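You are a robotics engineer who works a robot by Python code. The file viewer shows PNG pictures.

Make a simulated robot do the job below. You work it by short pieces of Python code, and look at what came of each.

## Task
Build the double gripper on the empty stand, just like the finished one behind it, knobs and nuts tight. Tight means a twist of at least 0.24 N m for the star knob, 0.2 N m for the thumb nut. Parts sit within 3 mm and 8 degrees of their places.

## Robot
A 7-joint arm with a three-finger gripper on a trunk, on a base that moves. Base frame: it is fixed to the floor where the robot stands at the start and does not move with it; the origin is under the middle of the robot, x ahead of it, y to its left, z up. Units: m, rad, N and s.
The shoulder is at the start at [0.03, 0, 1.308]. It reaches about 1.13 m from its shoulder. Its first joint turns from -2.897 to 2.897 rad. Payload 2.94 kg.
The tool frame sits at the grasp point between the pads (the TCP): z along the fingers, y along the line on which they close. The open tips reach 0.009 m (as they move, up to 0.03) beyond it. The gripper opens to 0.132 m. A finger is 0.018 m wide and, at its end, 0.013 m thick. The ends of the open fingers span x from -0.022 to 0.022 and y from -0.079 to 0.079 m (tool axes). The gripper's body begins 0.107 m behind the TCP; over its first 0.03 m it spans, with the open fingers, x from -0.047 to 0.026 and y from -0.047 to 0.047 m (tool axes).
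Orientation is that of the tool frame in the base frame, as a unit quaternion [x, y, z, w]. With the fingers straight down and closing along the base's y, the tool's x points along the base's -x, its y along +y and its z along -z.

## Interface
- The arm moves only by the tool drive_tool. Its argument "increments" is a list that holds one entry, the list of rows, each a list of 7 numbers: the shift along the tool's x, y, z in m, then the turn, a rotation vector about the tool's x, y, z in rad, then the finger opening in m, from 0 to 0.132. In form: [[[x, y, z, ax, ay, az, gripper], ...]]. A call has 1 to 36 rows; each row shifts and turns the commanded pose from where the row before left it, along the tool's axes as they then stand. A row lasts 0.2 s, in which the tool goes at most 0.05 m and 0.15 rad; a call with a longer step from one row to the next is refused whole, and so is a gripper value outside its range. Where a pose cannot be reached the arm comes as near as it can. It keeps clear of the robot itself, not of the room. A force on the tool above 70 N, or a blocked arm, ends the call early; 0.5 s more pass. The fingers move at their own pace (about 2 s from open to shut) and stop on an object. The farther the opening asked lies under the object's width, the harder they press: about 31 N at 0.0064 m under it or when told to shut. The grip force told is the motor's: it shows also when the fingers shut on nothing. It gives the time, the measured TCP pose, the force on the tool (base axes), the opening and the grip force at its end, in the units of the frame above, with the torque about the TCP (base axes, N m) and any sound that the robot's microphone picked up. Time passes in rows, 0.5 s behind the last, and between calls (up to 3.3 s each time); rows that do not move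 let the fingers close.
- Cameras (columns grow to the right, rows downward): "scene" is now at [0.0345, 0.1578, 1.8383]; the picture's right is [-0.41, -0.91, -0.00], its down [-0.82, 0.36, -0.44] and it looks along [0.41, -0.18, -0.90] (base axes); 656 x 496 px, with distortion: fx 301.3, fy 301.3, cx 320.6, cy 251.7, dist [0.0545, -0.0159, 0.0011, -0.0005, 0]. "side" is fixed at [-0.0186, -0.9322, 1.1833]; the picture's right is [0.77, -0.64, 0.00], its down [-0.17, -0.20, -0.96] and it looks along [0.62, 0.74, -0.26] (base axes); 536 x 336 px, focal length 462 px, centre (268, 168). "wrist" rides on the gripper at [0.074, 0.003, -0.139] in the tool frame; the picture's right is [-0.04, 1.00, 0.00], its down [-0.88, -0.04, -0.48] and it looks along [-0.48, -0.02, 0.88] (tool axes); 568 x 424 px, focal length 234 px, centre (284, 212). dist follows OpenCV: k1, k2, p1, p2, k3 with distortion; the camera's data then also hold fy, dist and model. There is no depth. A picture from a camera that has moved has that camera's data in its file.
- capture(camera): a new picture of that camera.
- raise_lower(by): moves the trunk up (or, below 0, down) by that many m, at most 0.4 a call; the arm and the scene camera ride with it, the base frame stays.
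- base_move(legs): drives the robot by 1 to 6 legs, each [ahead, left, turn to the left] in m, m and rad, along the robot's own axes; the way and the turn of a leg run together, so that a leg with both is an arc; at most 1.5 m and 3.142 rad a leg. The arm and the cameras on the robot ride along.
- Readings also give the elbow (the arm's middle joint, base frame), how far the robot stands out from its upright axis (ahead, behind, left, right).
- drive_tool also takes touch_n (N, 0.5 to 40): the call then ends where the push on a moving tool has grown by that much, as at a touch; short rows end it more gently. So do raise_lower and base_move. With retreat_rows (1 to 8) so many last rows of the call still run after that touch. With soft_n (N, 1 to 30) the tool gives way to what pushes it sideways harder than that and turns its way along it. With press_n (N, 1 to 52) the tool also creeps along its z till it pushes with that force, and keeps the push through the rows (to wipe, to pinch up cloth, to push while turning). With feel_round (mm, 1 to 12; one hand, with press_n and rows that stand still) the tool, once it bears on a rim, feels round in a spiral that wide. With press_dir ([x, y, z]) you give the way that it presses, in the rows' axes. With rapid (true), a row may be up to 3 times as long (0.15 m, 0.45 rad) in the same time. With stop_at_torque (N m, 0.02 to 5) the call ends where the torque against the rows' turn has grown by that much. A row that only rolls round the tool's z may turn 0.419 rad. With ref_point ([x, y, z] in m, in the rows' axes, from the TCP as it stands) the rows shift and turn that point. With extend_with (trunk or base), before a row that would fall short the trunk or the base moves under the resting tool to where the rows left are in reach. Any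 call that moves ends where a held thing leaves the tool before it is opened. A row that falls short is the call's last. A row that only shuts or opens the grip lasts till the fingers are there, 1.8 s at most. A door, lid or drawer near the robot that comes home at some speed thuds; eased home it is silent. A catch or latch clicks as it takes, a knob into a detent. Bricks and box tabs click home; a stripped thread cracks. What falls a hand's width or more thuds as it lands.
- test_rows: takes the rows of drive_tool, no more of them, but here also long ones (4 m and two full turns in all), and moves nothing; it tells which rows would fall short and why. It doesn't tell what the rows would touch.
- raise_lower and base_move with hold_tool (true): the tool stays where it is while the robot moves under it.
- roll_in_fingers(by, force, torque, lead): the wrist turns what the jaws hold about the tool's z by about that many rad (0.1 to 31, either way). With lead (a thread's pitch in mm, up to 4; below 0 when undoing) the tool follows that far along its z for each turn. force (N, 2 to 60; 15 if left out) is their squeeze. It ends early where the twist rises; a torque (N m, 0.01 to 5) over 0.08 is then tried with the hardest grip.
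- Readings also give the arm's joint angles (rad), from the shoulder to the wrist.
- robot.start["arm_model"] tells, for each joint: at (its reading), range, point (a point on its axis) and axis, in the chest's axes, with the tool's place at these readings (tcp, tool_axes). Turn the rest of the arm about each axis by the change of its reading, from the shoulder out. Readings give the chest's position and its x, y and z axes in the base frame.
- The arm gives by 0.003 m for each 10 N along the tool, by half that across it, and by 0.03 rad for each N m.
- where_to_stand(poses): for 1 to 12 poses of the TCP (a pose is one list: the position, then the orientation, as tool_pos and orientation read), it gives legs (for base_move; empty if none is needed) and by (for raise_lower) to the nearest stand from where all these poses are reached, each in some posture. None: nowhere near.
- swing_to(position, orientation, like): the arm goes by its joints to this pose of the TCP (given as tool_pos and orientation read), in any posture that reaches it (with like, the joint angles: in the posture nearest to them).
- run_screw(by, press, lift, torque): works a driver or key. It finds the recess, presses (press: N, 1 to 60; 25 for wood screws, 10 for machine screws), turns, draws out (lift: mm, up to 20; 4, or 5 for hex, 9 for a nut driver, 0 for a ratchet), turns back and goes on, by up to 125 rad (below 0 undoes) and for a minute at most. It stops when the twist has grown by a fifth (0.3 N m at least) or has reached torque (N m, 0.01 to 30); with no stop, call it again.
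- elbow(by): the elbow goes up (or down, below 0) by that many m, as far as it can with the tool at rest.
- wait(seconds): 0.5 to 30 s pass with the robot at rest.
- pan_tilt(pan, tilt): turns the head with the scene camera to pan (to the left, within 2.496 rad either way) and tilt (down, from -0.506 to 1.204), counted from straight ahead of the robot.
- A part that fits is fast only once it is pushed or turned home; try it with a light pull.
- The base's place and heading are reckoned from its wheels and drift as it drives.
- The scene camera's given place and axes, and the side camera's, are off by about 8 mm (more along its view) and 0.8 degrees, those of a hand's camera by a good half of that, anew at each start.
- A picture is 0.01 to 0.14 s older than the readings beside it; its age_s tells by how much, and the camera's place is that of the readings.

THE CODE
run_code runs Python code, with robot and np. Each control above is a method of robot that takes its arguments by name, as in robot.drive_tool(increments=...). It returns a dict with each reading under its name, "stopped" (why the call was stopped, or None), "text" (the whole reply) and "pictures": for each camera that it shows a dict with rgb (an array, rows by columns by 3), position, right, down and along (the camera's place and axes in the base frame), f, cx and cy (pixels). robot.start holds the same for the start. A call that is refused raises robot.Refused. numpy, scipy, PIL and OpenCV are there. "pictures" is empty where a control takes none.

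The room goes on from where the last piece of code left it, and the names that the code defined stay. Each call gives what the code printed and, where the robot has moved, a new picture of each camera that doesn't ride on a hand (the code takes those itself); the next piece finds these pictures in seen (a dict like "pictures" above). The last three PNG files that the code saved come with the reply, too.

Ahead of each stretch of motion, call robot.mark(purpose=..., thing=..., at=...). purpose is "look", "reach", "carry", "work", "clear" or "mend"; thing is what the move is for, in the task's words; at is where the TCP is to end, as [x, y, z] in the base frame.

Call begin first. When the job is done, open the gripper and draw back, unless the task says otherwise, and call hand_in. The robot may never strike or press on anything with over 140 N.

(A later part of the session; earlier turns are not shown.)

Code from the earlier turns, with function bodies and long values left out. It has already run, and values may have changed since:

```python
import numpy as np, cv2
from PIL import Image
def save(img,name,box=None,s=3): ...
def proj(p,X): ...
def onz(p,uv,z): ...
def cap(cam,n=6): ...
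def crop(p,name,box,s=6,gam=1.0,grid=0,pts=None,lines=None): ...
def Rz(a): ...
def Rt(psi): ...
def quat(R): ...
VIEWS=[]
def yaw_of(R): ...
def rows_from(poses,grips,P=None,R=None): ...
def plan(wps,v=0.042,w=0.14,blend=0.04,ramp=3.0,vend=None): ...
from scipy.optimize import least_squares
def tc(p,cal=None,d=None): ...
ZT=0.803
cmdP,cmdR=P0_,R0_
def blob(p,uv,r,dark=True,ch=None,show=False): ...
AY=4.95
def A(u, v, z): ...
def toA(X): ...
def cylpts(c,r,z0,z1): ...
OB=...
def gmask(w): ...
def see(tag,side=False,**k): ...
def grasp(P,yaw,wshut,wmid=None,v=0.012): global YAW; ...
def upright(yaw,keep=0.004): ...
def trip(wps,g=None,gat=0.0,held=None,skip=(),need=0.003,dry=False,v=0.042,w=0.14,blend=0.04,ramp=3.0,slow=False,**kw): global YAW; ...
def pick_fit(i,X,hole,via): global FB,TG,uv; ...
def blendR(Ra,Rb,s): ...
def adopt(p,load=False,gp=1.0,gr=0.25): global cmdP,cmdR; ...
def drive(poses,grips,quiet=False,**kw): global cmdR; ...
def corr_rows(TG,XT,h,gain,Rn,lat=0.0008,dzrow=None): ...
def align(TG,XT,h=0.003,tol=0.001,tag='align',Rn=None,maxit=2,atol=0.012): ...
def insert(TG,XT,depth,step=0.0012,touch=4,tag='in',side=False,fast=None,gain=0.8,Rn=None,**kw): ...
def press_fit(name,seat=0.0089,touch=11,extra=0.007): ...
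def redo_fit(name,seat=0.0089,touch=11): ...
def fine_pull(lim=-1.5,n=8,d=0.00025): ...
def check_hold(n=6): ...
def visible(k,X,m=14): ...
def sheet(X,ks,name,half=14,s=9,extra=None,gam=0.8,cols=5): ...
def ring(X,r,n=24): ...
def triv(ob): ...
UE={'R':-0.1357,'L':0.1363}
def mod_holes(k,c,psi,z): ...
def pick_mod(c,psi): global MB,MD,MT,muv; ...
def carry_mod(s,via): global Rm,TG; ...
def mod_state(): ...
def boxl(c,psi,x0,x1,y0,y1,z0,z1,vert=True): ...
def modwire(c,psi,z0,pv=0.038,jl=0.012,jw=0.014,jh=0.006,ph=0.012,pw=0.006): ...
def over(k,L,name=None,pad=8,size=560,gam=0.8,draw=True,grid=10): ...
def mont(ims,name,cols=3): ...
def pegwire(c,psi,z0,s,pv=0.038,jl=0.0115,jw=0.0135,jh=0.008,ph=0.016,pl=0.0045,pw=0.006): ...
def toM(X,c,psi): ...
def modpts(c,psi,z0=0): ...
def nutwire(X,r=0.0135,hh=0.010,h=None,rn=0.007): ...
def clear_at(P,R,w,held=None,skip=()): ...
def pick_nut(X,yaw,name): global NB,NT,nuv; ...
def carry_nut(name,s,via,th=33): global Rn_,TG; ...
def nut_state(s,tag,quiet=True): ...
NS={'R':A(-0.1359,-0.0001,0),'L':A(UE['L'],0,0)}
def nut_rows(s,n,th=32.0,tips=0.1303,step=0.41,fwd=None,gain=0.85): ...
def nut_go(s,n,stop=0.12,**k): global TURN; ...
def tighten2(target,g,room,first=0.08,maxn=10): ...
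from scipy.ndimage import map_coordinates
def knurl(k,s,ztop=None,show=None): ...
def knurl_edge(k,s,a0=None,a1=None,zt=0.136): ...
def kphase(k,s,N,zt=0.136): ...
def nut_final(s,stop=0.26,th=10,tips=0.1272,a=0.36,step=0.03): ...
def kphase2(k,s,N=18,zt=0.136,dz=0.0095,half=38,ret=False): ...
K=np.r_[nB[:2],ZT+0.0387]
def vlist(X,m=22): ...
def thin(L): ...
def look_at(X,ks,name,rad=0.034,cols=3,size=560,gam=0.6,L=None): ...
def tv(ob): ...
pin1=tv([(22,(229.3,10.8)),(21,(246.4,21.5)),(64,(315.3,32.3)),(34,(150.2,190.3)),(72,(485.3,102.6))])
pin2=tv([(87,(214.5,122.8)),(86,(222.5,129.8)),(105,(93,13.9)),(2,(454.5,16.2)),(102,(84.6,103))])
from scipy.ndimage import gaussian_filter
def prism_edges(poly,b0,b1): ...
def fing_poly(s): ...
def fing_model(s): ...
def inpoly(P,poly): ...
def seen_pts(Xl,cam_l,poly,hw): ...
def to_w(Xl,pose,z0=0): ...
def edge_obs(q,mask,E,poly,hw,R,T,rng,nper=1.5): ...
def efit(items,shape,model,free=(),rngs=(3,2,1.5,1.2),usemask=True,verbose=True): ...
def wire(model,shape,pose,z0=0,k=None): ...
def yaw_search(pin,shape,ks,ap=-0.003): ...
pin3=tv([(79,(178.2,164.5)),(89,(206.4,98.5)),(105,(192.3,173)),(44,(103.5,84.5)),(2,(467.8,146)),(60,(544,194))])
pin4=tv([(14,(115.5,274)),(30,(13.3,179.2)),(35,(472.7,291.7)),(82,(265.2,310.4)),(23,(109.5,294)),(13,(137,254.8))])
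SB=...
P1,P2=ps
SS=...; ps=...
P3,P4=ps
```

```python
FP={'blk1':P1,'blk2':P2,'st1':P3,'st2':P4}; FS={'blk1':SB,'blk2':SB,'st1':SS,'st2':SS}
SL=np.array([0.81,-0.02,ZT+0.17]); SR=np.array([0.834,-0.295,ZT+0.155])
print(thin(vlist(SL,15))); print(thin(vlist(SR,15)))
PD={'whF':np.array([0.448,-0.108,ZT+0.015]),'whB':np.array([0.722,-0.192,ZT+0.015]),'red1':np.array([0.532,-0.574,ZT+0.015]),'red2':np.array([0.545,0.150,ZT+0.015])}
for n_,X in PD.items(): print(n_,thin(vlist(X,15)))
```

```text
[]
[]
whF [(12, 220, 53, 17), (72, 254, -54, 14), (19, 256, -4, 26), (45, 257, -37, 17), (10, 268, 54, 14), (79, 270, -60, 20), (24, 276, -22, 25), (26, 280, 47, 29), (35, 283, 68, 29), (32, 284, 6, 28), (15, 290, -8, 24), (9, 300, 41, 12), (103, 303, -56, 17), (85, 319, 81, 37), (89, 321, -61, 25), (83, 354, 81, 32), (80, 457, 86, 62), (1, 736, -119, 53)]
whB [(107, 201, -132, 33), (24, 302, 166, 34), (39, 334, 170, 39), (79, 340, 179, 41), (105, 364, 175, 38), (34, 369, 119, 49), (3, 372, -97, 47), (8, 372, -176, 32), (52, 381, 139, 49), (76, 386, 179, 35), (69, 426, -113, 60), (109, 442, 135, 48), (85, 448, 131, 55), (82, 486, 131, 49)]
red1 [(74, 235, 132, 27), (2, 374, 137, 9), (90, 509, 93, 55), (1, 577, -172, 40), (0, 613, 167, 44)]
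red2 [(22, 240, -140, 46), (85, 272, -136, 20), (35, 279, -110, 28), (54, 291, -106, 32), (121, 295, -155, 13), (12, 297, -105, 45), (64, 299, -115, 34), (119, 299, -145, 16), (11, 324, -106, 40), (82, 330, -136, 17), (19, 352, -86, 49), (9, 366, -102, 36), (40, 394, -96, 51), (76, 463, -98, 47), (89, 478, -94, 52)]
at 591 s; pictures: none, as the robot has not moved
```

```python
ps_=cap('side',16); pc_=cap('scene',16)
a=crop(ps_,None,(255,95,405,200),7,0.8,10); b=crop(pc_,None,(232,140,337,215),10,0.8,10)
Image.fromarray(np.vstack([a,b])).save('a.png')
ims=[]
for n_,ks in(('whF',[12,72,35]),('whB',[107,24,34]),('red2',[22,85,121]),('red1',[74,75,2])):
    look_at(PD[n_],ks,'t.png',rad=0.027,gam=0.9,size=420); ims.append(np.array(Image.open('t.png')))
import os; os.remove('t.png')
Image.fromarray(np.vstack(ims)).save('b.png')
```

```text
at 591 s; pictures: a.png, b.png
```

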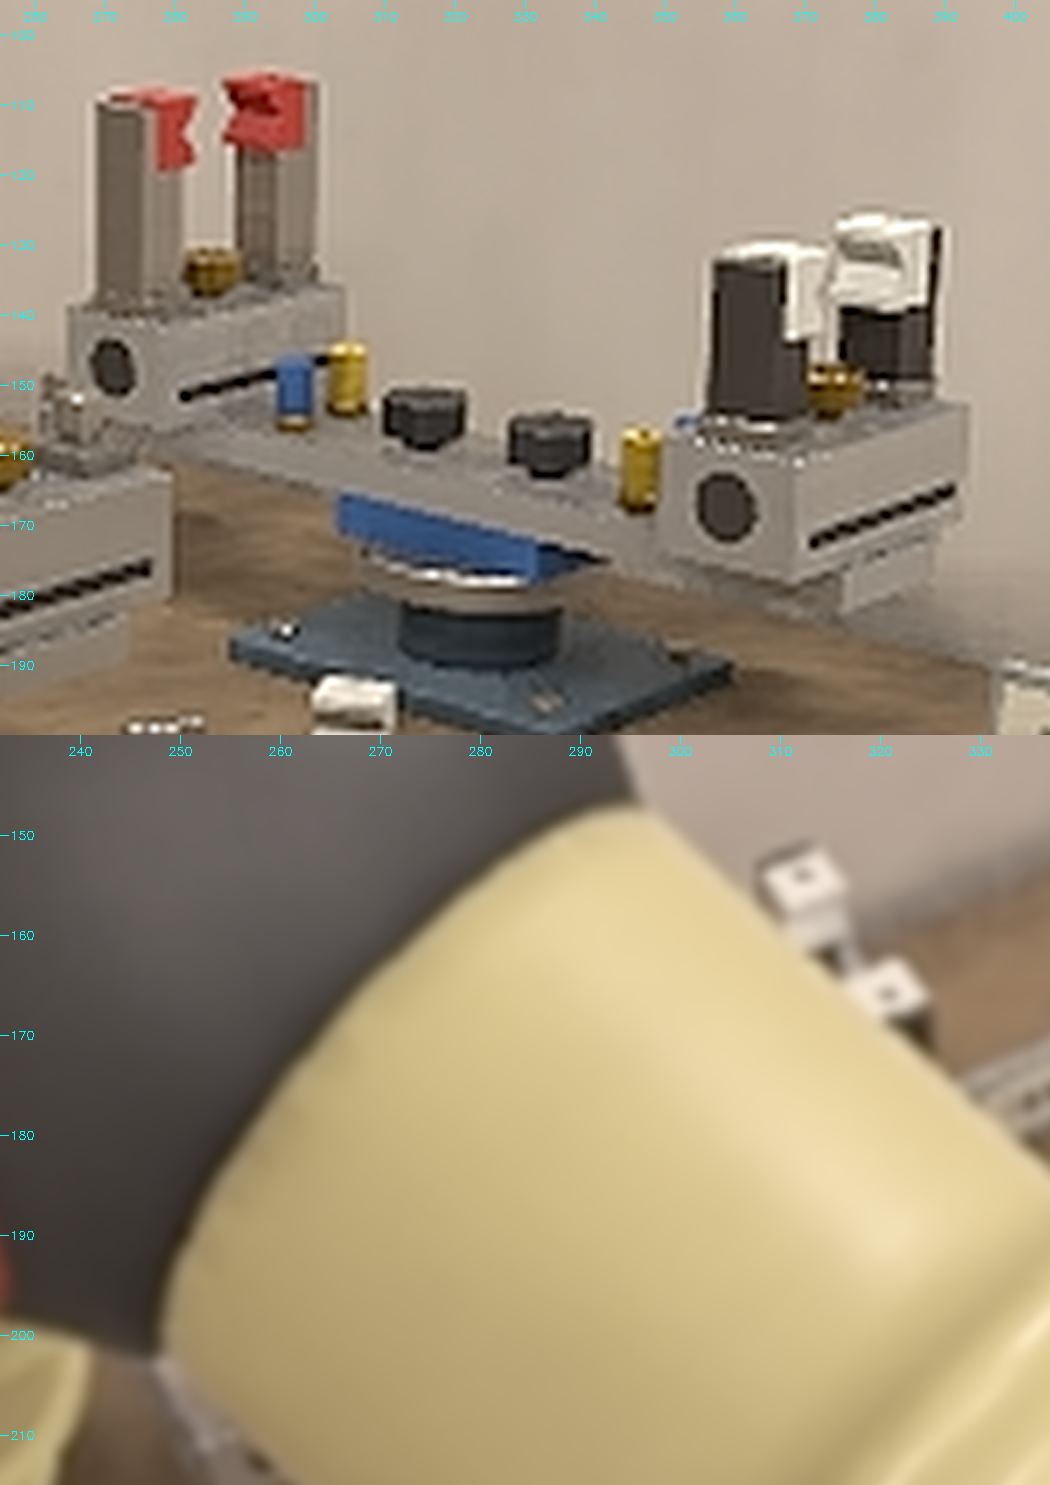

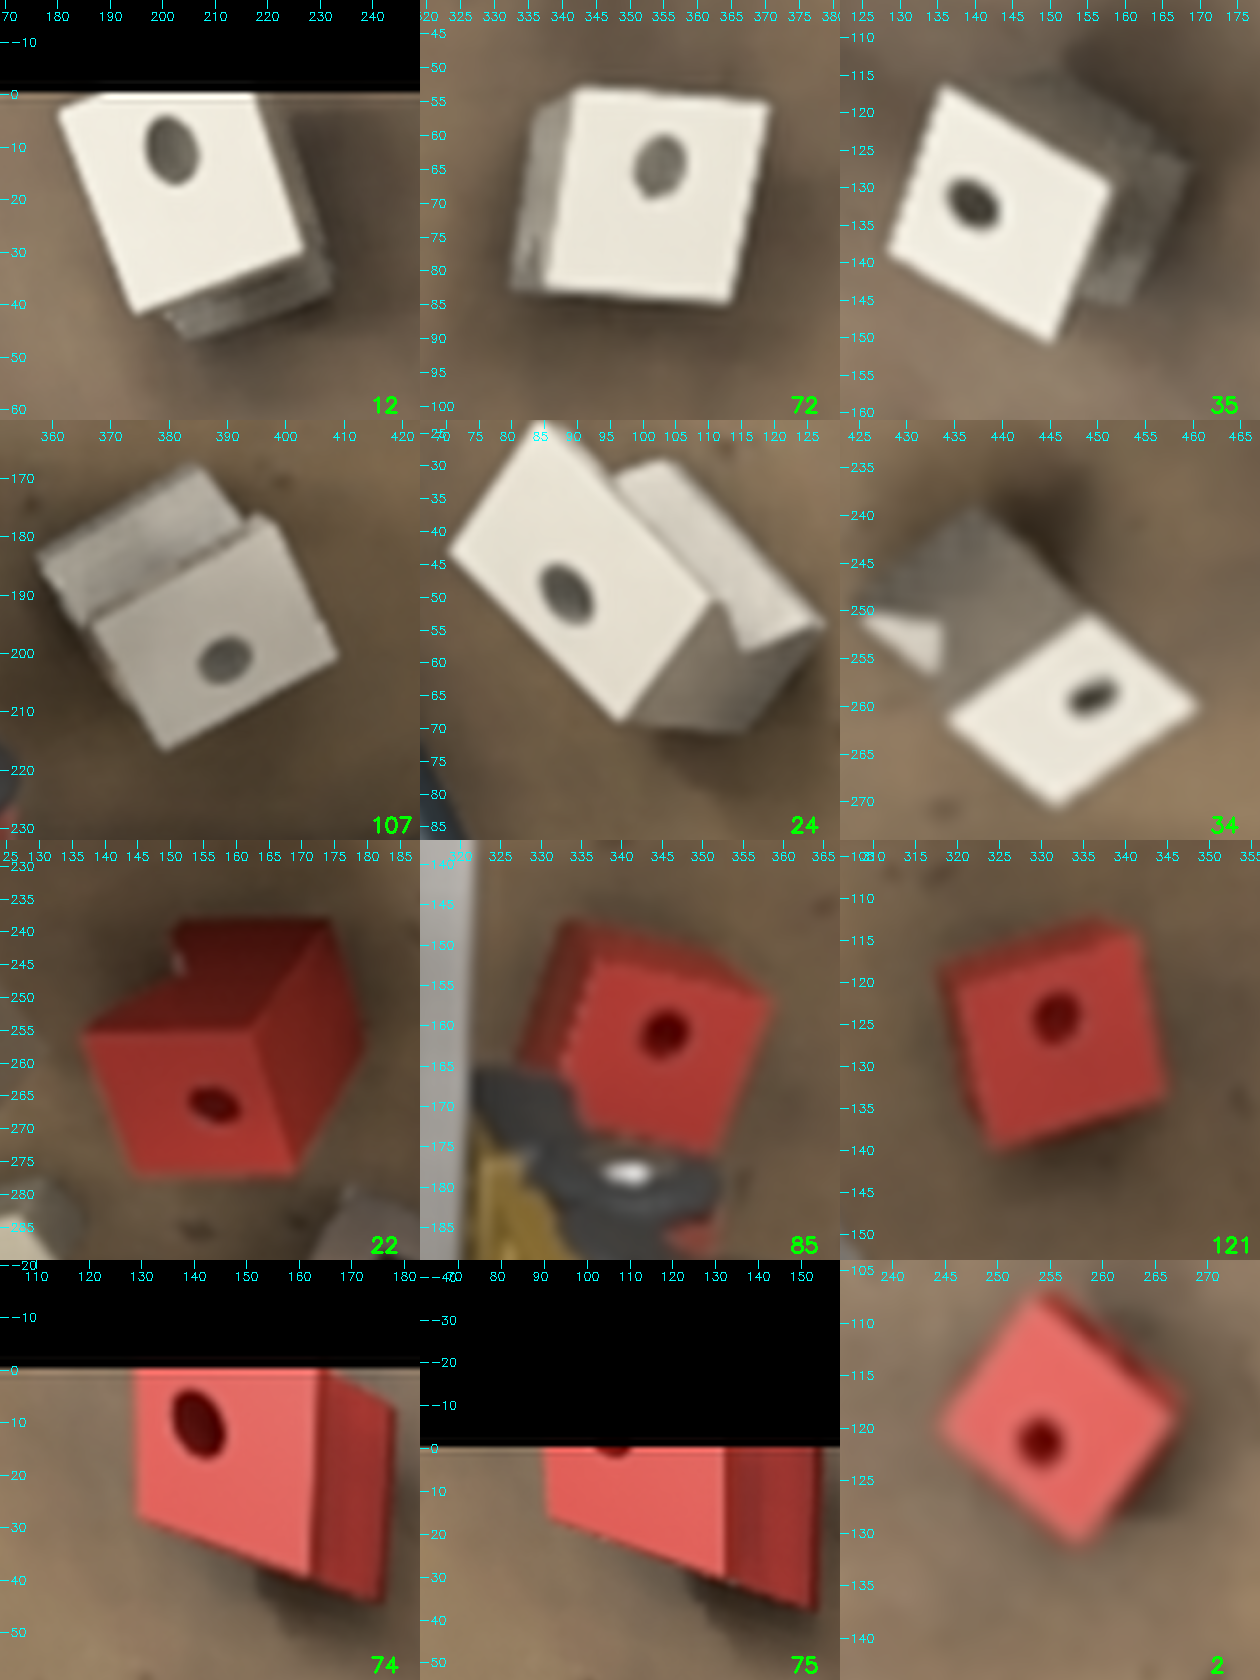

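```python
def pad_poly(s): D,W,H,g,f=s[:5]; return [(-D/2,0),(D/2,0),(D/2,H),(-D/2,H),(-D/2,H-f),(-D/2+g,H/2),(-D/2,f)]
def pad_model(s): return prism_edges(pad_poly(s),-s[1]/2,s[1]/2),pad_poly(s),s[1]/2
hF=tv([(12,(202,10.5)),(72,(354.3,64.7)),(35,(139.5,132.3))]); hB=tv([(107,(389.7,201.2)),(24,(88.5,49.5)),(34,(449.4,259.1))])
h2=tv([(22,(156.8,266.5)),(85,(345.3,160.9)),(121,(331.9,124.2))]); h1=tv([(74,(140.8,10.3)),(2,(254.1,121.3))])
SP=np.array([0.023,0.024,0.024,0.006,0.003]); PP={}; PV={'whF':[12,72,35,19,45,79,26,89],'whB':[107,106,24,34,39,3,105],'red2':[22,85,121,35,54,12,119],'red1':[74,2,90]}
for n_,h in(('whF',hF),('whB',hB),('red2',h2),('red1',h1)):
    best=[]
    for y in range(0,360,12):
        c=h[:2]-0.004*np.array([np.cos(np.radians(y)),np.sin(np.radians(y))]); ps,_,n=efit([((c[0],c[1],y),0,PV[n_][:3])],SP,pad_model,rngs=(2.5,1.5),verbose=False)
        a=(Rz(np.radians(ps[0,2])).T@(h-[ps[0,0],ps[0,1],0]))
        if a[0]>0.002: best.append((int(n),ps[0].round(4).tolist()))
    best.sort(reverse=True); print(n_,best[:2]); PP[n_]=best[0][1]
ps,SP,_=efit([(PP[n_],0,PV[n_]) for n_ in PV],SP,pad_model,free=range(5),rngs=(3,2,1.5,1.2,1.2))
for n_,P,h in zip(PV,ps,(hF,hB,h2,h1)): PP[n_]=P; print(n_,(Rz(np.radians(P[2])).T@(h-[P[0],P[1],ZT])*1e3).round(2))
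mont([over(k,wire(pad_model,SP,PP[n_]),grid=10,gam=0.9,pad=5) for k,n_ in((35,'whF'),(24,'whB'),(34,'whB'),(22,'red2'),(74,'red1'),(2,'red1'))],'a.png')
```

```text
[ 0.4442 -0.1093] h 26.0 [[-0.4, 0.1], [0.2, -0.1], [0.2, -0.1]]
[ 0.7212 -0.1949] h 25.9 [[-0.0, -0.1], [0.0, 0.0], [0.1, 0.0]]
[0.5397 0.1512] h 25.9 [[-0.0, -0.0], [0.1, 0.1], [-0.1, -0.1]]
[ 0.5267 -0.574 ] h 25.7 [[0.0, -0.1], [0.0, 0.0]]
whF [(144, [0.4469, -0.1086, 199.0738]), (140, [0.4469, -0.1085, 197.5387])]
whB [(174, [0.7195, -0.1962, 34.2106]), (113, [0.7192, -0.1969, 29.4208])]
red2 [(124, [0.544, 0.151, 171.2636]), (123, [0.5441, 0.151, 171.0308])]
red1 [(149, [0.525, -0.5726, 317.2333]), (125, [0.525, -0.5726, 317.5701])]
  n 2786 mad 0.18 shape [21.94 24.48 25.81  7.    0.52] poses [[0.44719, -0.10826, 198.65], [0.71884, -0.19657, 34.37], [0.54318, 0.15068, 170.3], [0.52425, -0.57221, 318.63]]
whF [ 3.17  0.05 26.03]
whB [ 2.87  0.1  25.94]
red2 [ 3.54  0.12 25.93]
red1 [ 3.04  0.26 25.67]
at 591 s; pictures: a.png
```

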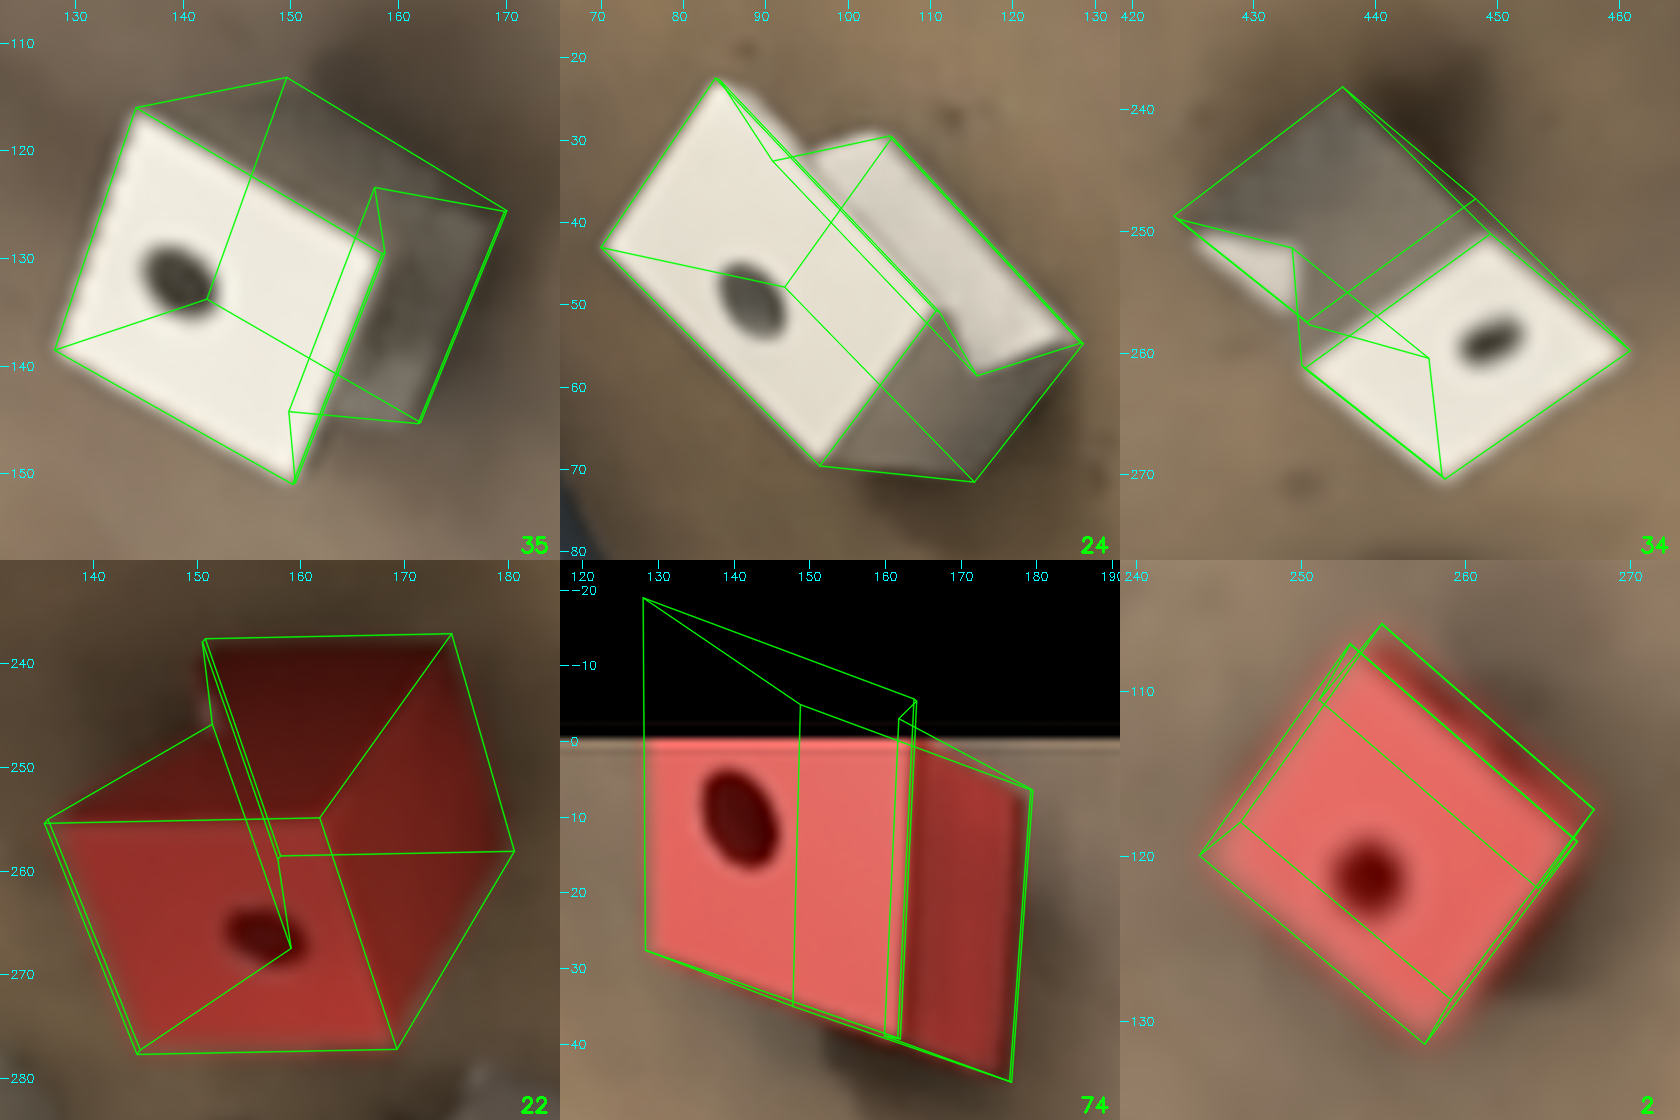

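```python
def partpts(model,shape,pose,z0=0,st=0.002):
    E,poly,hw=model(shape); P=[]
    for (a,z),(a2,z2) in zip(poly,poly[1:]+poly[:1]):
        n=max(2,int(np.hypot(a2-a,z2-z)/st)+1)
        for s in np.linspace(0,1,n):
            for b in np.linspace(-hw,hw,7): P.append((a+s*(a2-a),b,z+s*(z2-z)))
    return to_w(np.array(P),pose,z0)
for n_ in FP: OB[n_]=partpts(fing_model,FS[n_],FP[n_])
for n_ in PP: OB[n_]=partpts(pad_model,SP,PP[n_])
OB['nutLon']=cylpts(NS['L'],0.013,0.127,0.136); del OB['bstudL']
TIP=0.0307
def hover_part(name,pose,psi,ztop,zg,via,thing,xoff=0.0,g=0.042,need=0.002,rise=0.05,**kw):
    global K
    K=np.r_[pose[:2],ZT+zg+TIP]-Rt(psi)@[xoff,0,0]; H=np.r_[K[:2],ZT+ztop+0.007+TIP]
    robot.mark(purpose='reach',thing=thing,at=K.tolist())
    r=trip([(cmdP+[0,0,rise],cmdR)]+via+[(H+[0,0,0.045],psi),(H,psi)],g=g,gat=0.3,blend=0.03,need=need,v=0.04,ramp=4.0,**kw)
    if r is None: return
    p=see('over '+name); return len(VIEWS)-1
adopt(VIEWS[-1],True,gr=1.0)
robot.mark(purpose='clear',thing='thumb nut',at=(cmdP+[0,0,0.04]).tolist())
print(robot.where_to_stand(poses=[[0.8087,0.0684,ZT+0.05]+list(quat(Rt(3.3)))])['text'])
hover_part('st2',FP['st2'],3.3,0.070,0.020,[([0.70,0.085,1.0],-8)],'steel finger',dry=True,rise=0.045)
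```

```text
legs: [[0.075, 0.075, 0.0]]
by: 0.0
  rows 13 clear [('nutLon', 0.0, 0), ('modLon', 3.0, 0), ('sampleL', 9.4, 12), ('st2', 11.5, 12), ('sample', 18.4, 11)]
at 591 s; pictures: scene, side
```

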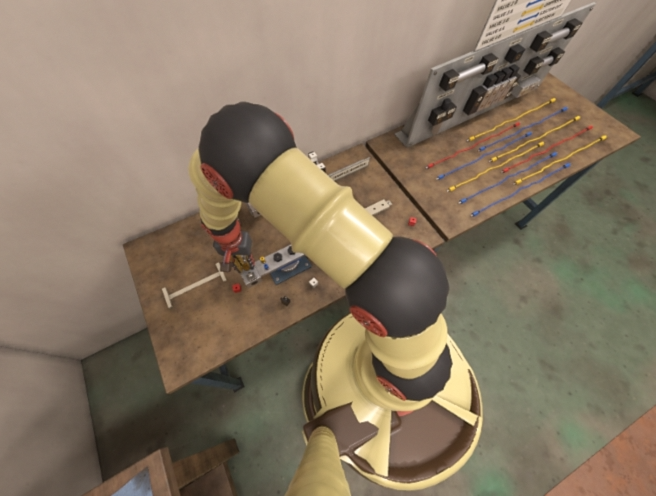

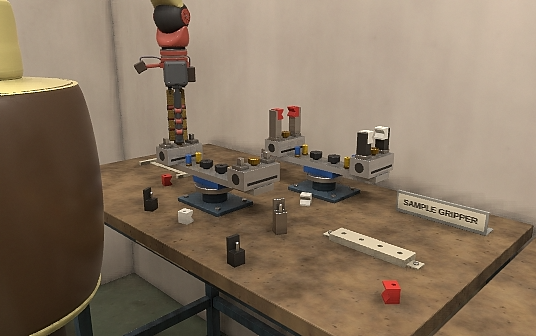

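```python
Kk=np.r_[FP['st2'][:2],ZT+0.020+TIP]
for z in(0.055,0.03,0.015,0.0):
    poses,_=plan([(cmdP+[0,0,0.045],cmdR),([0.70,0.085,1.0],-8),(Kk+[0,0,0.1],3.3),(Kk+[0,0,z],3.3)],blend=0.03)
    print(z,robot.test_rows(increments=[rows_from(poses,[0.04]*len(poses))])['text'])
```

```text
0.055 every row is in reach
0.03 every row is in reach
0.015 every row is in reach
0.0 every row is in reach
at 591 s; pictures: scene, side
```

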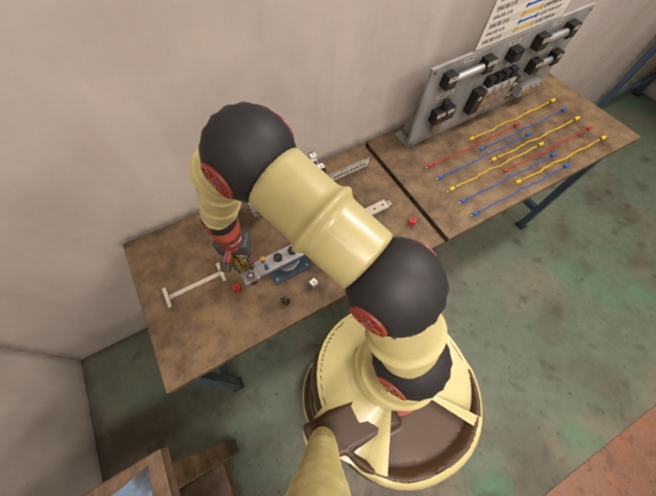

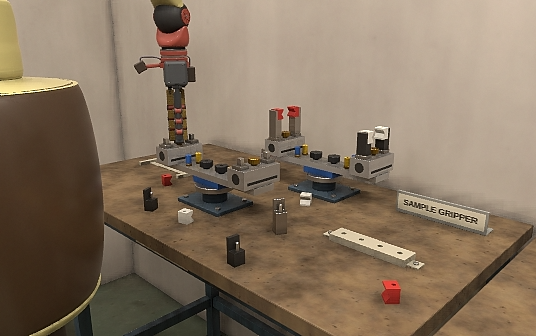

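```python
robot.mark(purpose='clear',thing='thumb nut',at=(cmdP+[0,0,0.04]).tolist())
drive([(cmdP,cmdR)],0.033,quiet=True)
k=hover_part('st2',FP['st2'],3.3,0.070,0.020,[([0.70,0.085,1.0],-8)],'steel finger',rise=0.045,need=0.0015)
ps,_,_=efit([(FP['st2'],0,[k])],SS,fing_model); print((ps[0]-FP['st2'])*[1e3,1e3,1])
over(k,wire(fing_model,SS,ps[0]),'a.png',size=700,pad=15); save(VIEWS[k]['rgb'],'b.png',s=2)
```

```text
rows 13 clear [('nutLon', 2.7, 0), ('modLon', 2.8, 0), ('sampleL', 9.4, 12), ('st2', 11.5, 12), ('sample', 18.4, 11)]
t 594.6 pos [0.8094 0.0681 0.9033] yaw 3.21 tilt [-0.0062  0.0058] F [0.3, -0.6, -0.4] T [0.01, 0.04, -0.02] w 0.0416 gf 0.1 stop None
   cmd-meas mm [-0.7  0.3  2.6] rot [-0.0058 -0.0062  0.0016] j [-0.286, 1.019, 0.393, 0.878, 0.009, 0.848, 0.225] chest [0.0563, -0.1448, 1.3046]
   > joints allow a turn about the tool's z of: [2.793, -3.142]
view 122 over st2 cam in tool [ 0.0713  0.0045 -0.1398] [-0.3804 -0.3996  1.5783]
  loc 122 refs [29, 32, 30, 17, 31] n 2520 d [-1.83  0.32 -0.49 -0.37 -0.49  0.3 ] mad 0.09 sd [0.03 0.02 0.03 0.13 0.26 0.05]
  true [0.8101 0.0699 0.9035] yaw 3.16 tilt [-0.006   0.0048] | cmd-true mm [-1.43 -1.51  2.33] mrad [-4.8 -6.   2.5]
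  n 105 mad 0.18 shape [22.01 23.26  7.19 45.05 69.48] poses [[0.80826, 0.06853, 3.92]]
[-0.43479891  0.14124511  0.58400112]
at 595 s; pictures: scene, side, a.png, b.png
```

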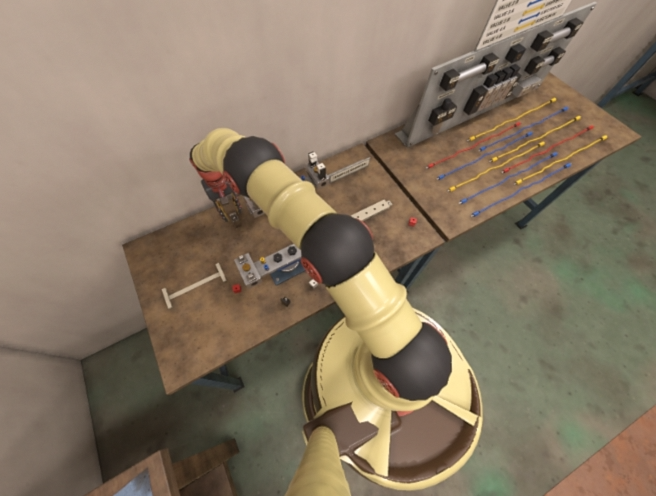

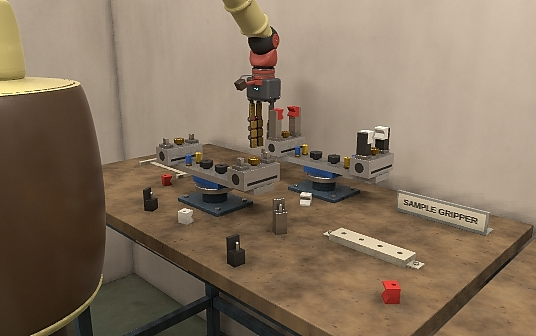

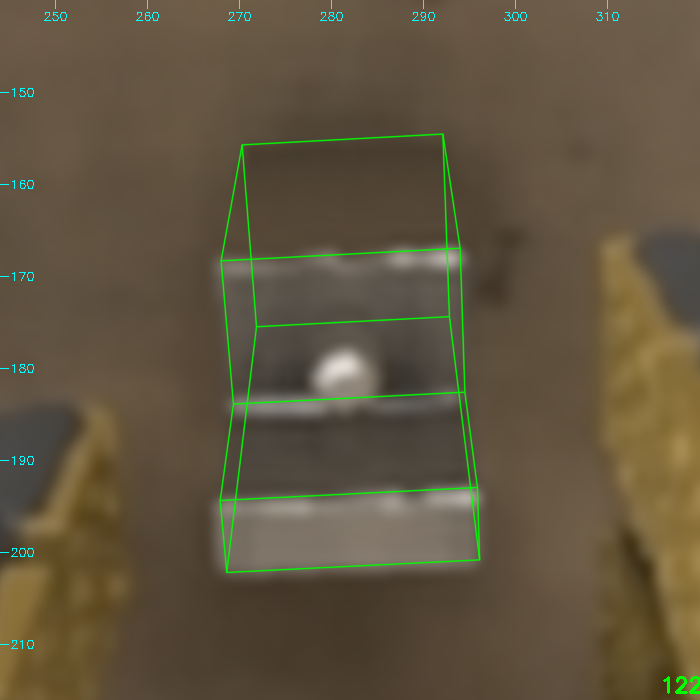

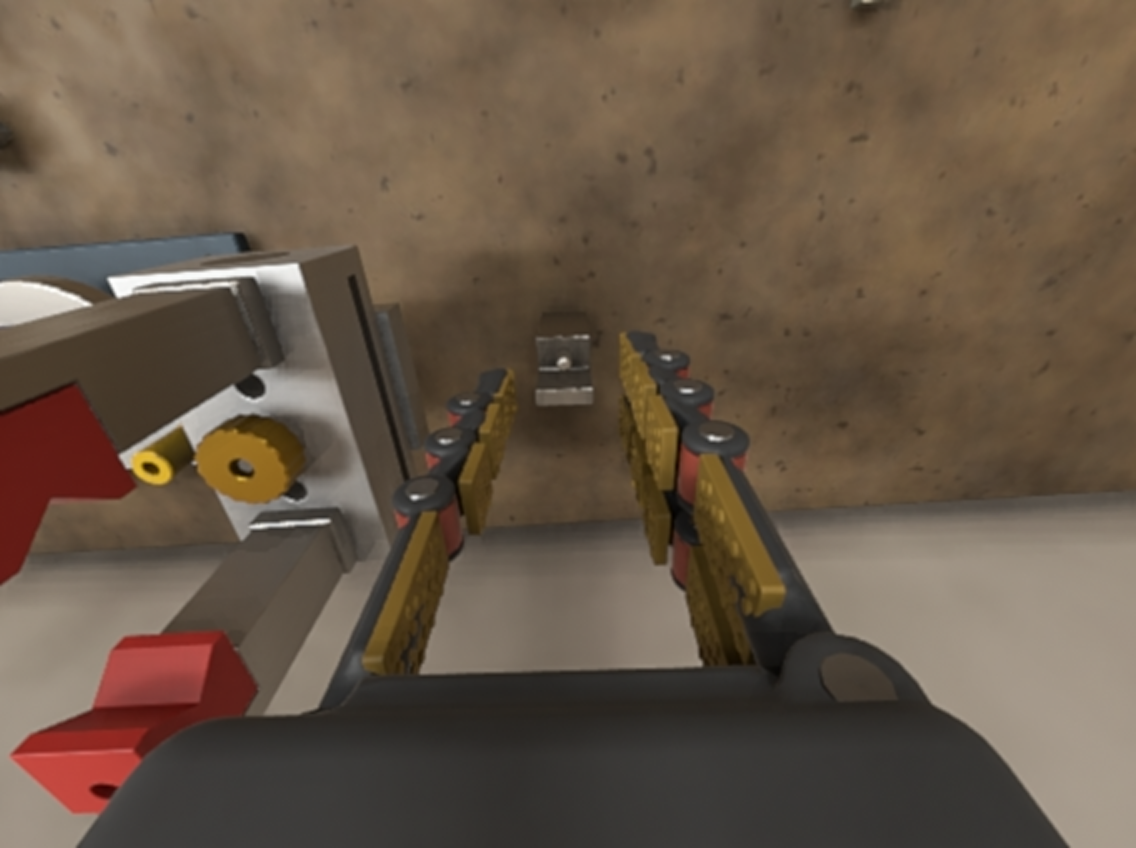

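```python
q=tc(VIEWS[122]); cS=onz(q,blob(VIEWS[122],(121,233.3),5.5),ZT+0.136); print(cS)
def mod_model(s): poly=[(-0.052,0),(0.052,0),(0.052,0.04),(-0.052,0.04)]; return prism_edges(poly,-0.026,0.026),poly,0.026
pm,_,_=efit([((cS[0],cS[1],5),0.08,[122])],[0.0],mod_model,rngs=(6,4,2,1.5)); pm=pm[0]
def on_mod(pm,s,v): d=np.array([np.cos(np.radians(pm[2])),np.sin(np.radians(pm[2]))]); return np.r_[pm[:2]+s*v*d,pm[2]+(0 if s>0 else 180)]
L=wire(mod_model,[0],pm,0.08)
for s in(-1,1): L+=wire(fing_model,SS,on_mod(pm,s,0.038),0.127)+wire(pad_model,SP,on_mod(pm,s,0.0308),0.127+0.046)
crop(VIEWS[122],'a.png',(0,110,220,424),4,0.7,20,lines=[proj(q,l) for l in L])
```

```text
[ 0.80985153 -0.02330191  0.93416665]
  n 320 mad 0.12 shape [0.] poses [[0.80984, -0.02334, 4.84]]
at 595 s; pictures: a.png
```

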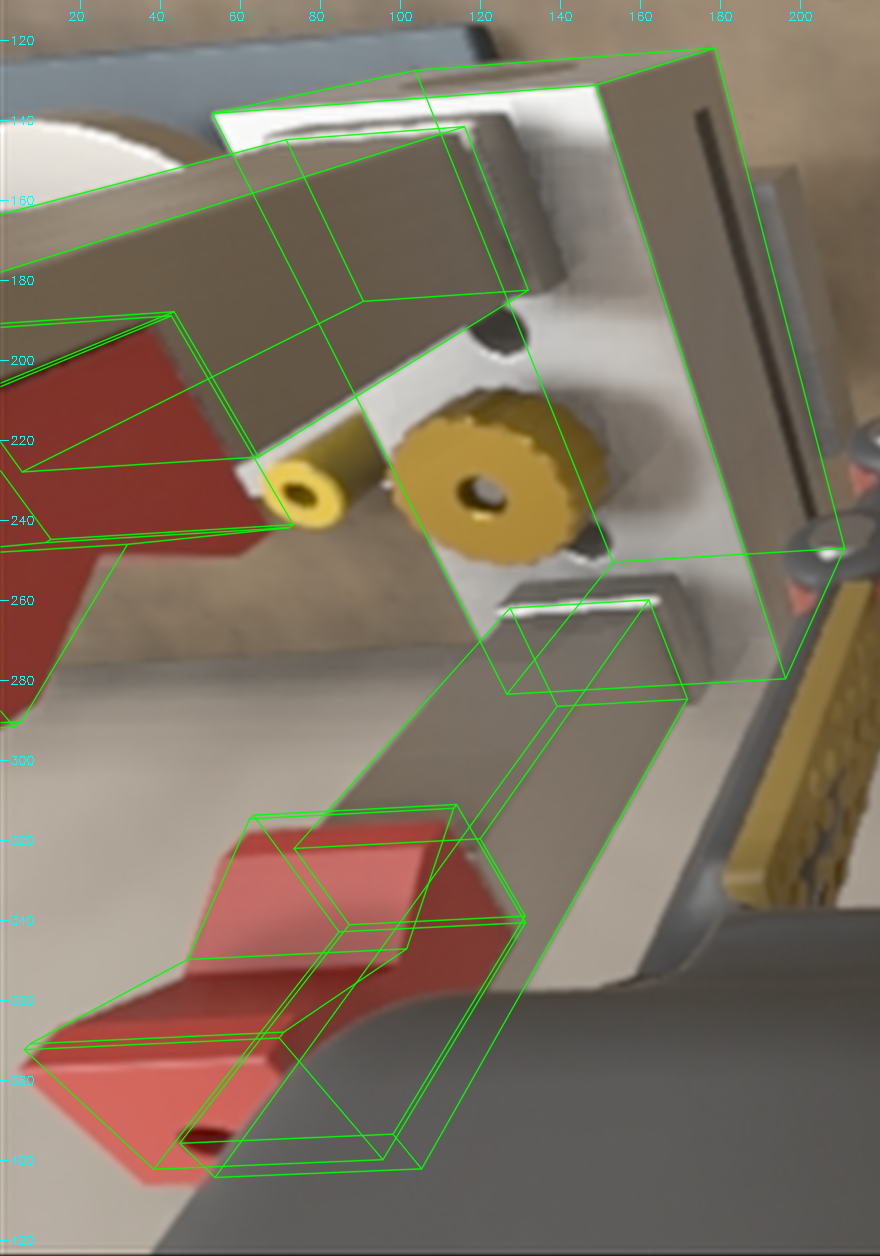

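```python
from scipy.optimize import minimize
def show_fit(zf,zp,vp,Wp,Wf,name):
    sp=np.array([0.022,Wp,0.026,0.007,0.003]); sf=np.array([0.022,Wf,0.007,0.046,0.070]); L=[]
    for s in(-1,1): L+=wire(fing_model,sf,on_mod(pm,s,0.038),zf)+wire(pad_model,sp,on_mod(pm,s,vp),zp)
    return crop(VIEWS[122],name,(0,130,190,424),4,0.7,20,lines=[proj(q,l) for l in L])
# corners of the rear pad, on its +u side face and on its front
def corner(s,a,b,z,vp,zp): return to_w(np.array([[a,b,z]]),on_mod(pm,s,vp),zp)[0]
obs=[((1,-1,1,0),(111.5,314.8)),((1,-1,-1,0),(62.5,317.3)),((1,1,1,0),(129,342.5)),((1,-1,-1,1),(5.5,377)),((1,-1,1,1),(67,374.5)),((1,1,-1,1),(36,406)),((-1,1,-1,0),(38.5,191)),((-1,-1,-1,0),(67.5,243.5))]
def r_(x): return np.concatenate([proj(q,corner(s,a*x[0]/2,b*x[1]/2,z*0.026,x[2],x[3]))[0]-uv for (s,a,b,z),uv in obs])
s_=least_squares(r_,[0.022,0.024,0.031,0.174],x_scale=0.001); print((s_.x*1e3).round(2),s_.fun.round(1))
show_fit(0.127,s_.x[3],s_.x[2],s_.x[1],0.0233,'a.png')
OB['sampleL']=np.vstack([modpts(pm,pm[2],0.08)]+[partpts(fing_model,SS,on_mod(pm,s,0.038),0.128) for s in(-1,1)]+[partpts(pad_model,SP,on_mod(pm,s,0.031),0.175) for s in(-1,1)])
print(clear_at(K,Rt(3.5),0.042,skip=('st2',)))
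```

```text
[ 20.99  23.34  30.99 174.24] [ 0.2 -0.5  0.4 -0.5 -0.5  0.1 -1.   0.4 -1.1  0.1  0.1 -0.1 -0.2  0.   0.9 -2. ]
[('sample', 13.4), ('sampleL', 20.3)]
at 595 s; pictures: a.png
```

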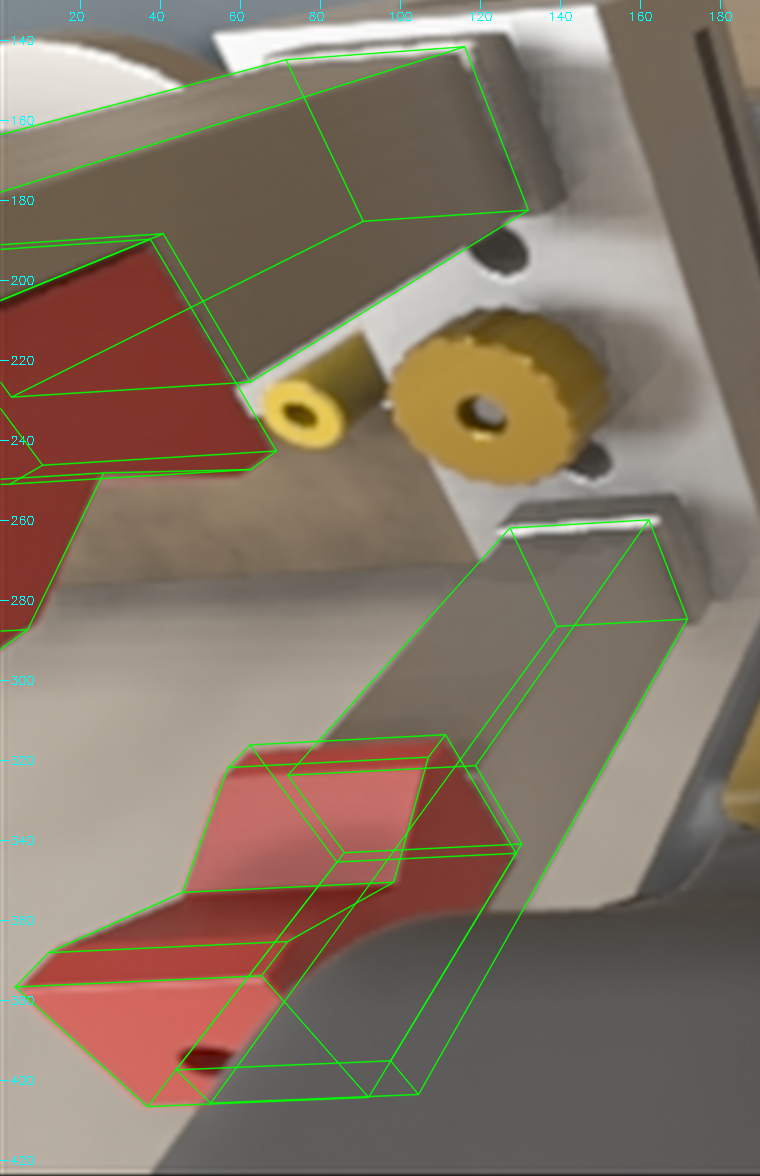

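```python
SP=np.array([0.0213,0.024,0.026,0.007,0.003])
def pick_part(name,pose,psi,model,shape,zg,xoff=0.0,wmid=0.034):
    global PT,PR,PK,PMOD,PSH
    adopt(VIEWS[-1],gp=0.8); R=upright(psi,0.002)
    grasp(np.r_[pose[:2],ZT+zg+TIP]-R@[xoff,0,0],R,0.010,wmid=wmid,v=0.013)
    p=see(name+' gripped'); k=len(VIEWS)-1; q=tc(p)
    ps,_,_=efit([(pose,0,[k])],shape,model,rngs=(2.5,1.5,1.2),usemask=False); ps=ps[0]
    PT=(np.r_[ps[:2],ZT]-q['P'])@q['R']; PR=q['R'].T@Rz(np.radians(ps[2])); PK=k; PMOD=model; PSH=shape
    print('  moved',((ps-pose)*[1e3,1e3,1]).round(2),'in hand',(PT*1e3).round(2),'yaw in hand %.2f'%((ps[2]-yaw_of(q['R'])+90)%180-90))
    mont([over(k,wire(model,shape,ps),pad=12,size=620,draw=d) for d in(False,True)],'a.png',2); return ps
pose=ps[0]; ps=pick_part('st2',pose,3.6,fing_model,SS,0.020)
```

```text
t 596.9 pos [0.807  0.0669 0.8486] yaw 3.78 tilt [-0.0042  0.0059] F [-0.4, 0.4, 0.0] T [-0.03, -0.03, 0.01] w 0.0241 gf 31.0 stop None
   cmd-meas mm [1.3 1.6 0.3] rot [-0.0047 -0.0027 -0.0032] j [-0.286, 1.11, 0.396, 0.831, 0.009, 0.801, 0.215] chest [0.0564, -0.1447, 1.3046]
   > joints allow a turn about the tool's z of: [2.793, -3.142]
view 123 st2 gripped cam in tool [ 0.0745  0.0048 -0.1393] [-0.3816 -0.4007  1.5785]
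  loc 123 refs [122, 29, 32, 30, 31] n 2277 d [ 0.63 -0.48  0.27 -0.17  1.71 -0.83] mad 0.08 sd [0.02 0.02 0.02 0.15 0.25 0.06]
  true [0.8071 0.068  0.8492] yaw 3.65 tilt [-0.0048  0.0052] | cmd-true mm [ 1.12  0.49 -0.38] mrad [-4.  -3.3 -0.8]
  n 146 mad 0.26 shape [22.01 23.26  7.19 45.05 69.48] poses [[0.80835, 0.06825, 3.87]]
  moved [ 0.1  -0.28 -0.05] in hand [-1.46 -0.16 51.08] yaw in hand 0.23
at 597 s; pictures: scene, side, a.png
```

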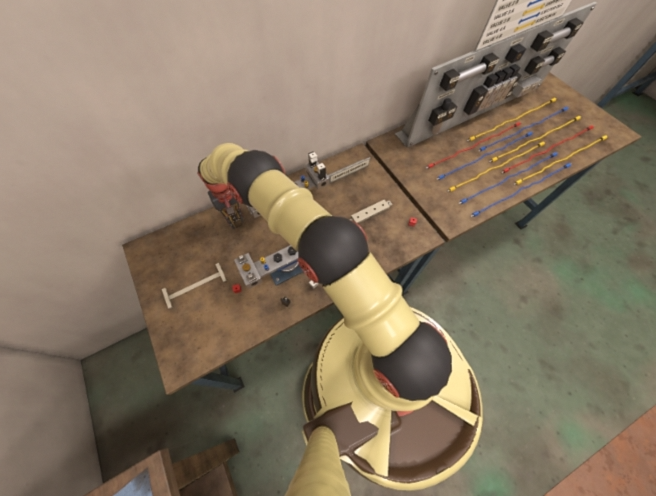

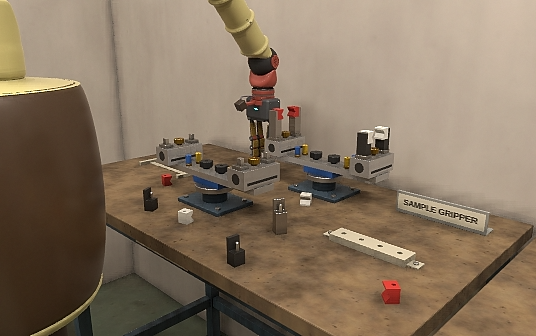

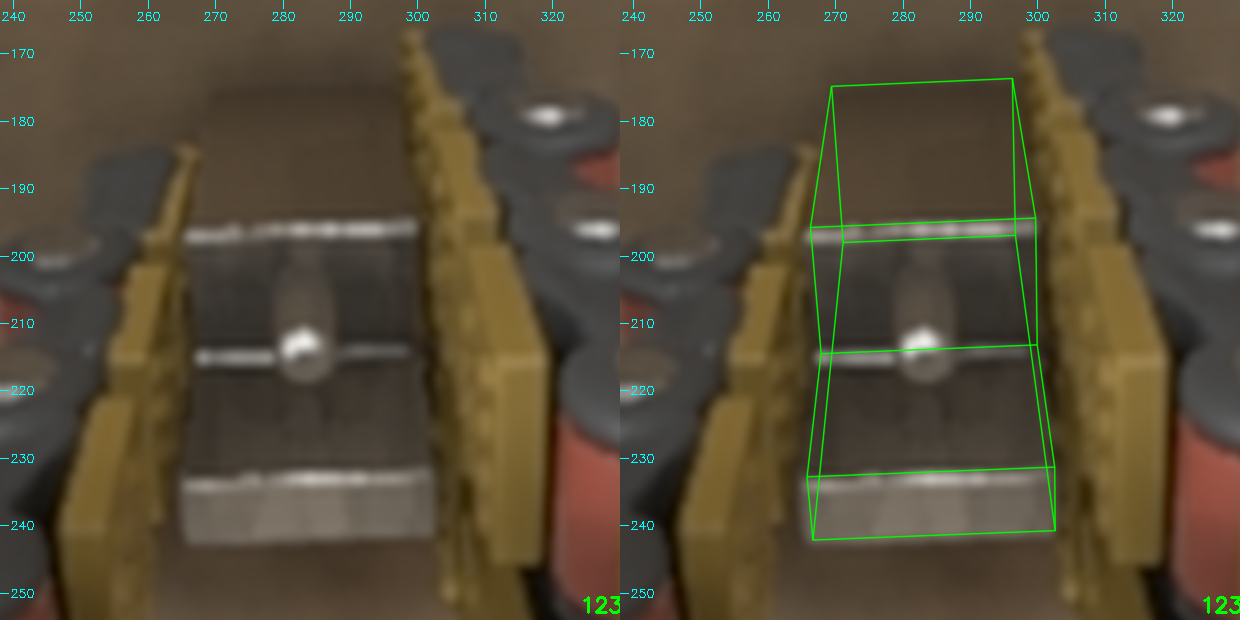

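```python
def peg_model(s): poly=[(-s[0]/2,0),(s[0]/2,0),(s[0]/2,s[2]),(-s[0]/2,s[2])]; return prism_edges(poly,-s[1]/2,s[1]/2),poly,s[1]/2
MV={'R':[88,89,90,99,103,104,105],'L':[108,109,110,118,119,120,121]}; MP={}
for s in 'RL':
    ps_,_,_=efit([((*A(UE[s],0,0)[:2],AY),0.08,MV[s])],[0.0],mod_model,rngs=(2,1.5,1.2)); MP[s]=ps_[0]; print(s,(toA(np.r_[MP[s][:2],ZT])*1e3).round(2))
    it=[(on_mod(MP[s],-1,0.038),0.128,MV[s]),(on_mod(MP[s],1,0.038),0.128,[103,105] if s=='R' else[119])]
    ps_,sh,_=efit(it,[0.009,0.012,0.014],peg_model,free=range(3),rngs=(1.5,1.2,1.2)); print('   pegs',[(toA(np.r_[p_[:2],ZT])*1e3).round(2)[:2] for p_ in ps_])
    it=[(on_mod(MP[s],-1,0.038),0.120,MV[s])]
    ps_,sh,_=efit(it,[0.023,0.028,0.0075],peg_model,free=range(3),rngs=(1.5,1.2,1.2)); print('   jaw',[(toA(np.r_[p_[:2],ZT])*1e3).round(2)[:2] for p_ in ps_])
ims=[]
for k,s,e in((119,-1,'L'),(119,1,'L'),(109,-1,'L'),(103,-1,'R'),(103,1,'R'),(89,-1,'R')):
    ims.append(over(k,pegwire(MP[e],MP[e][2],0.08,s,jh=0.008,ph=0.014,jl=0.0115,jw=0.014),pad=3,grid=5))
mont(ims,'a.png')
```

```text
n 1149 mad 0.14 shape [0.] poses [[0.57192, -0.18626, 4.9]]
R [-136.2    -0.52    0.  ]
  n 350 mad 0.16 shape [ 8.92 10.76 13.73] poses [[0.53395, -0.18973, 185.85], [0.60963, -0.18263, 7.27]]
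   pegs [array([-136.46,  -38.64]), array([-135.77,   37.37])]
  n 666 mad 0.17 shape [23.79 27.62  8.8 ] poses [[0.53412, -0.18947, 185.03]]
   jaw [array([-136.21,  -38.45])]
  n 1229 mad 0.18 shape [0.] poses [[0.54951, 0.08567, 4.84]]
L [136.65   0.11   0.  ]
  n 319 mad 0.15 shape [ 8.99 10.83 13.74] poses [[0.51158, 0.08215, 185.8], [0.58748, 0.08854, 0.65]]
   pegs [array([136.34, -37.99]), array([136.3 ,  38.18])]
  n 656 mad 0.16 shape [23.95 27.67  8.14] poses [[0.51179, 0.08252, 185.11]]
   jaw [array([136.7 , -37.75])]
at 597 s; pictures: a.png
```

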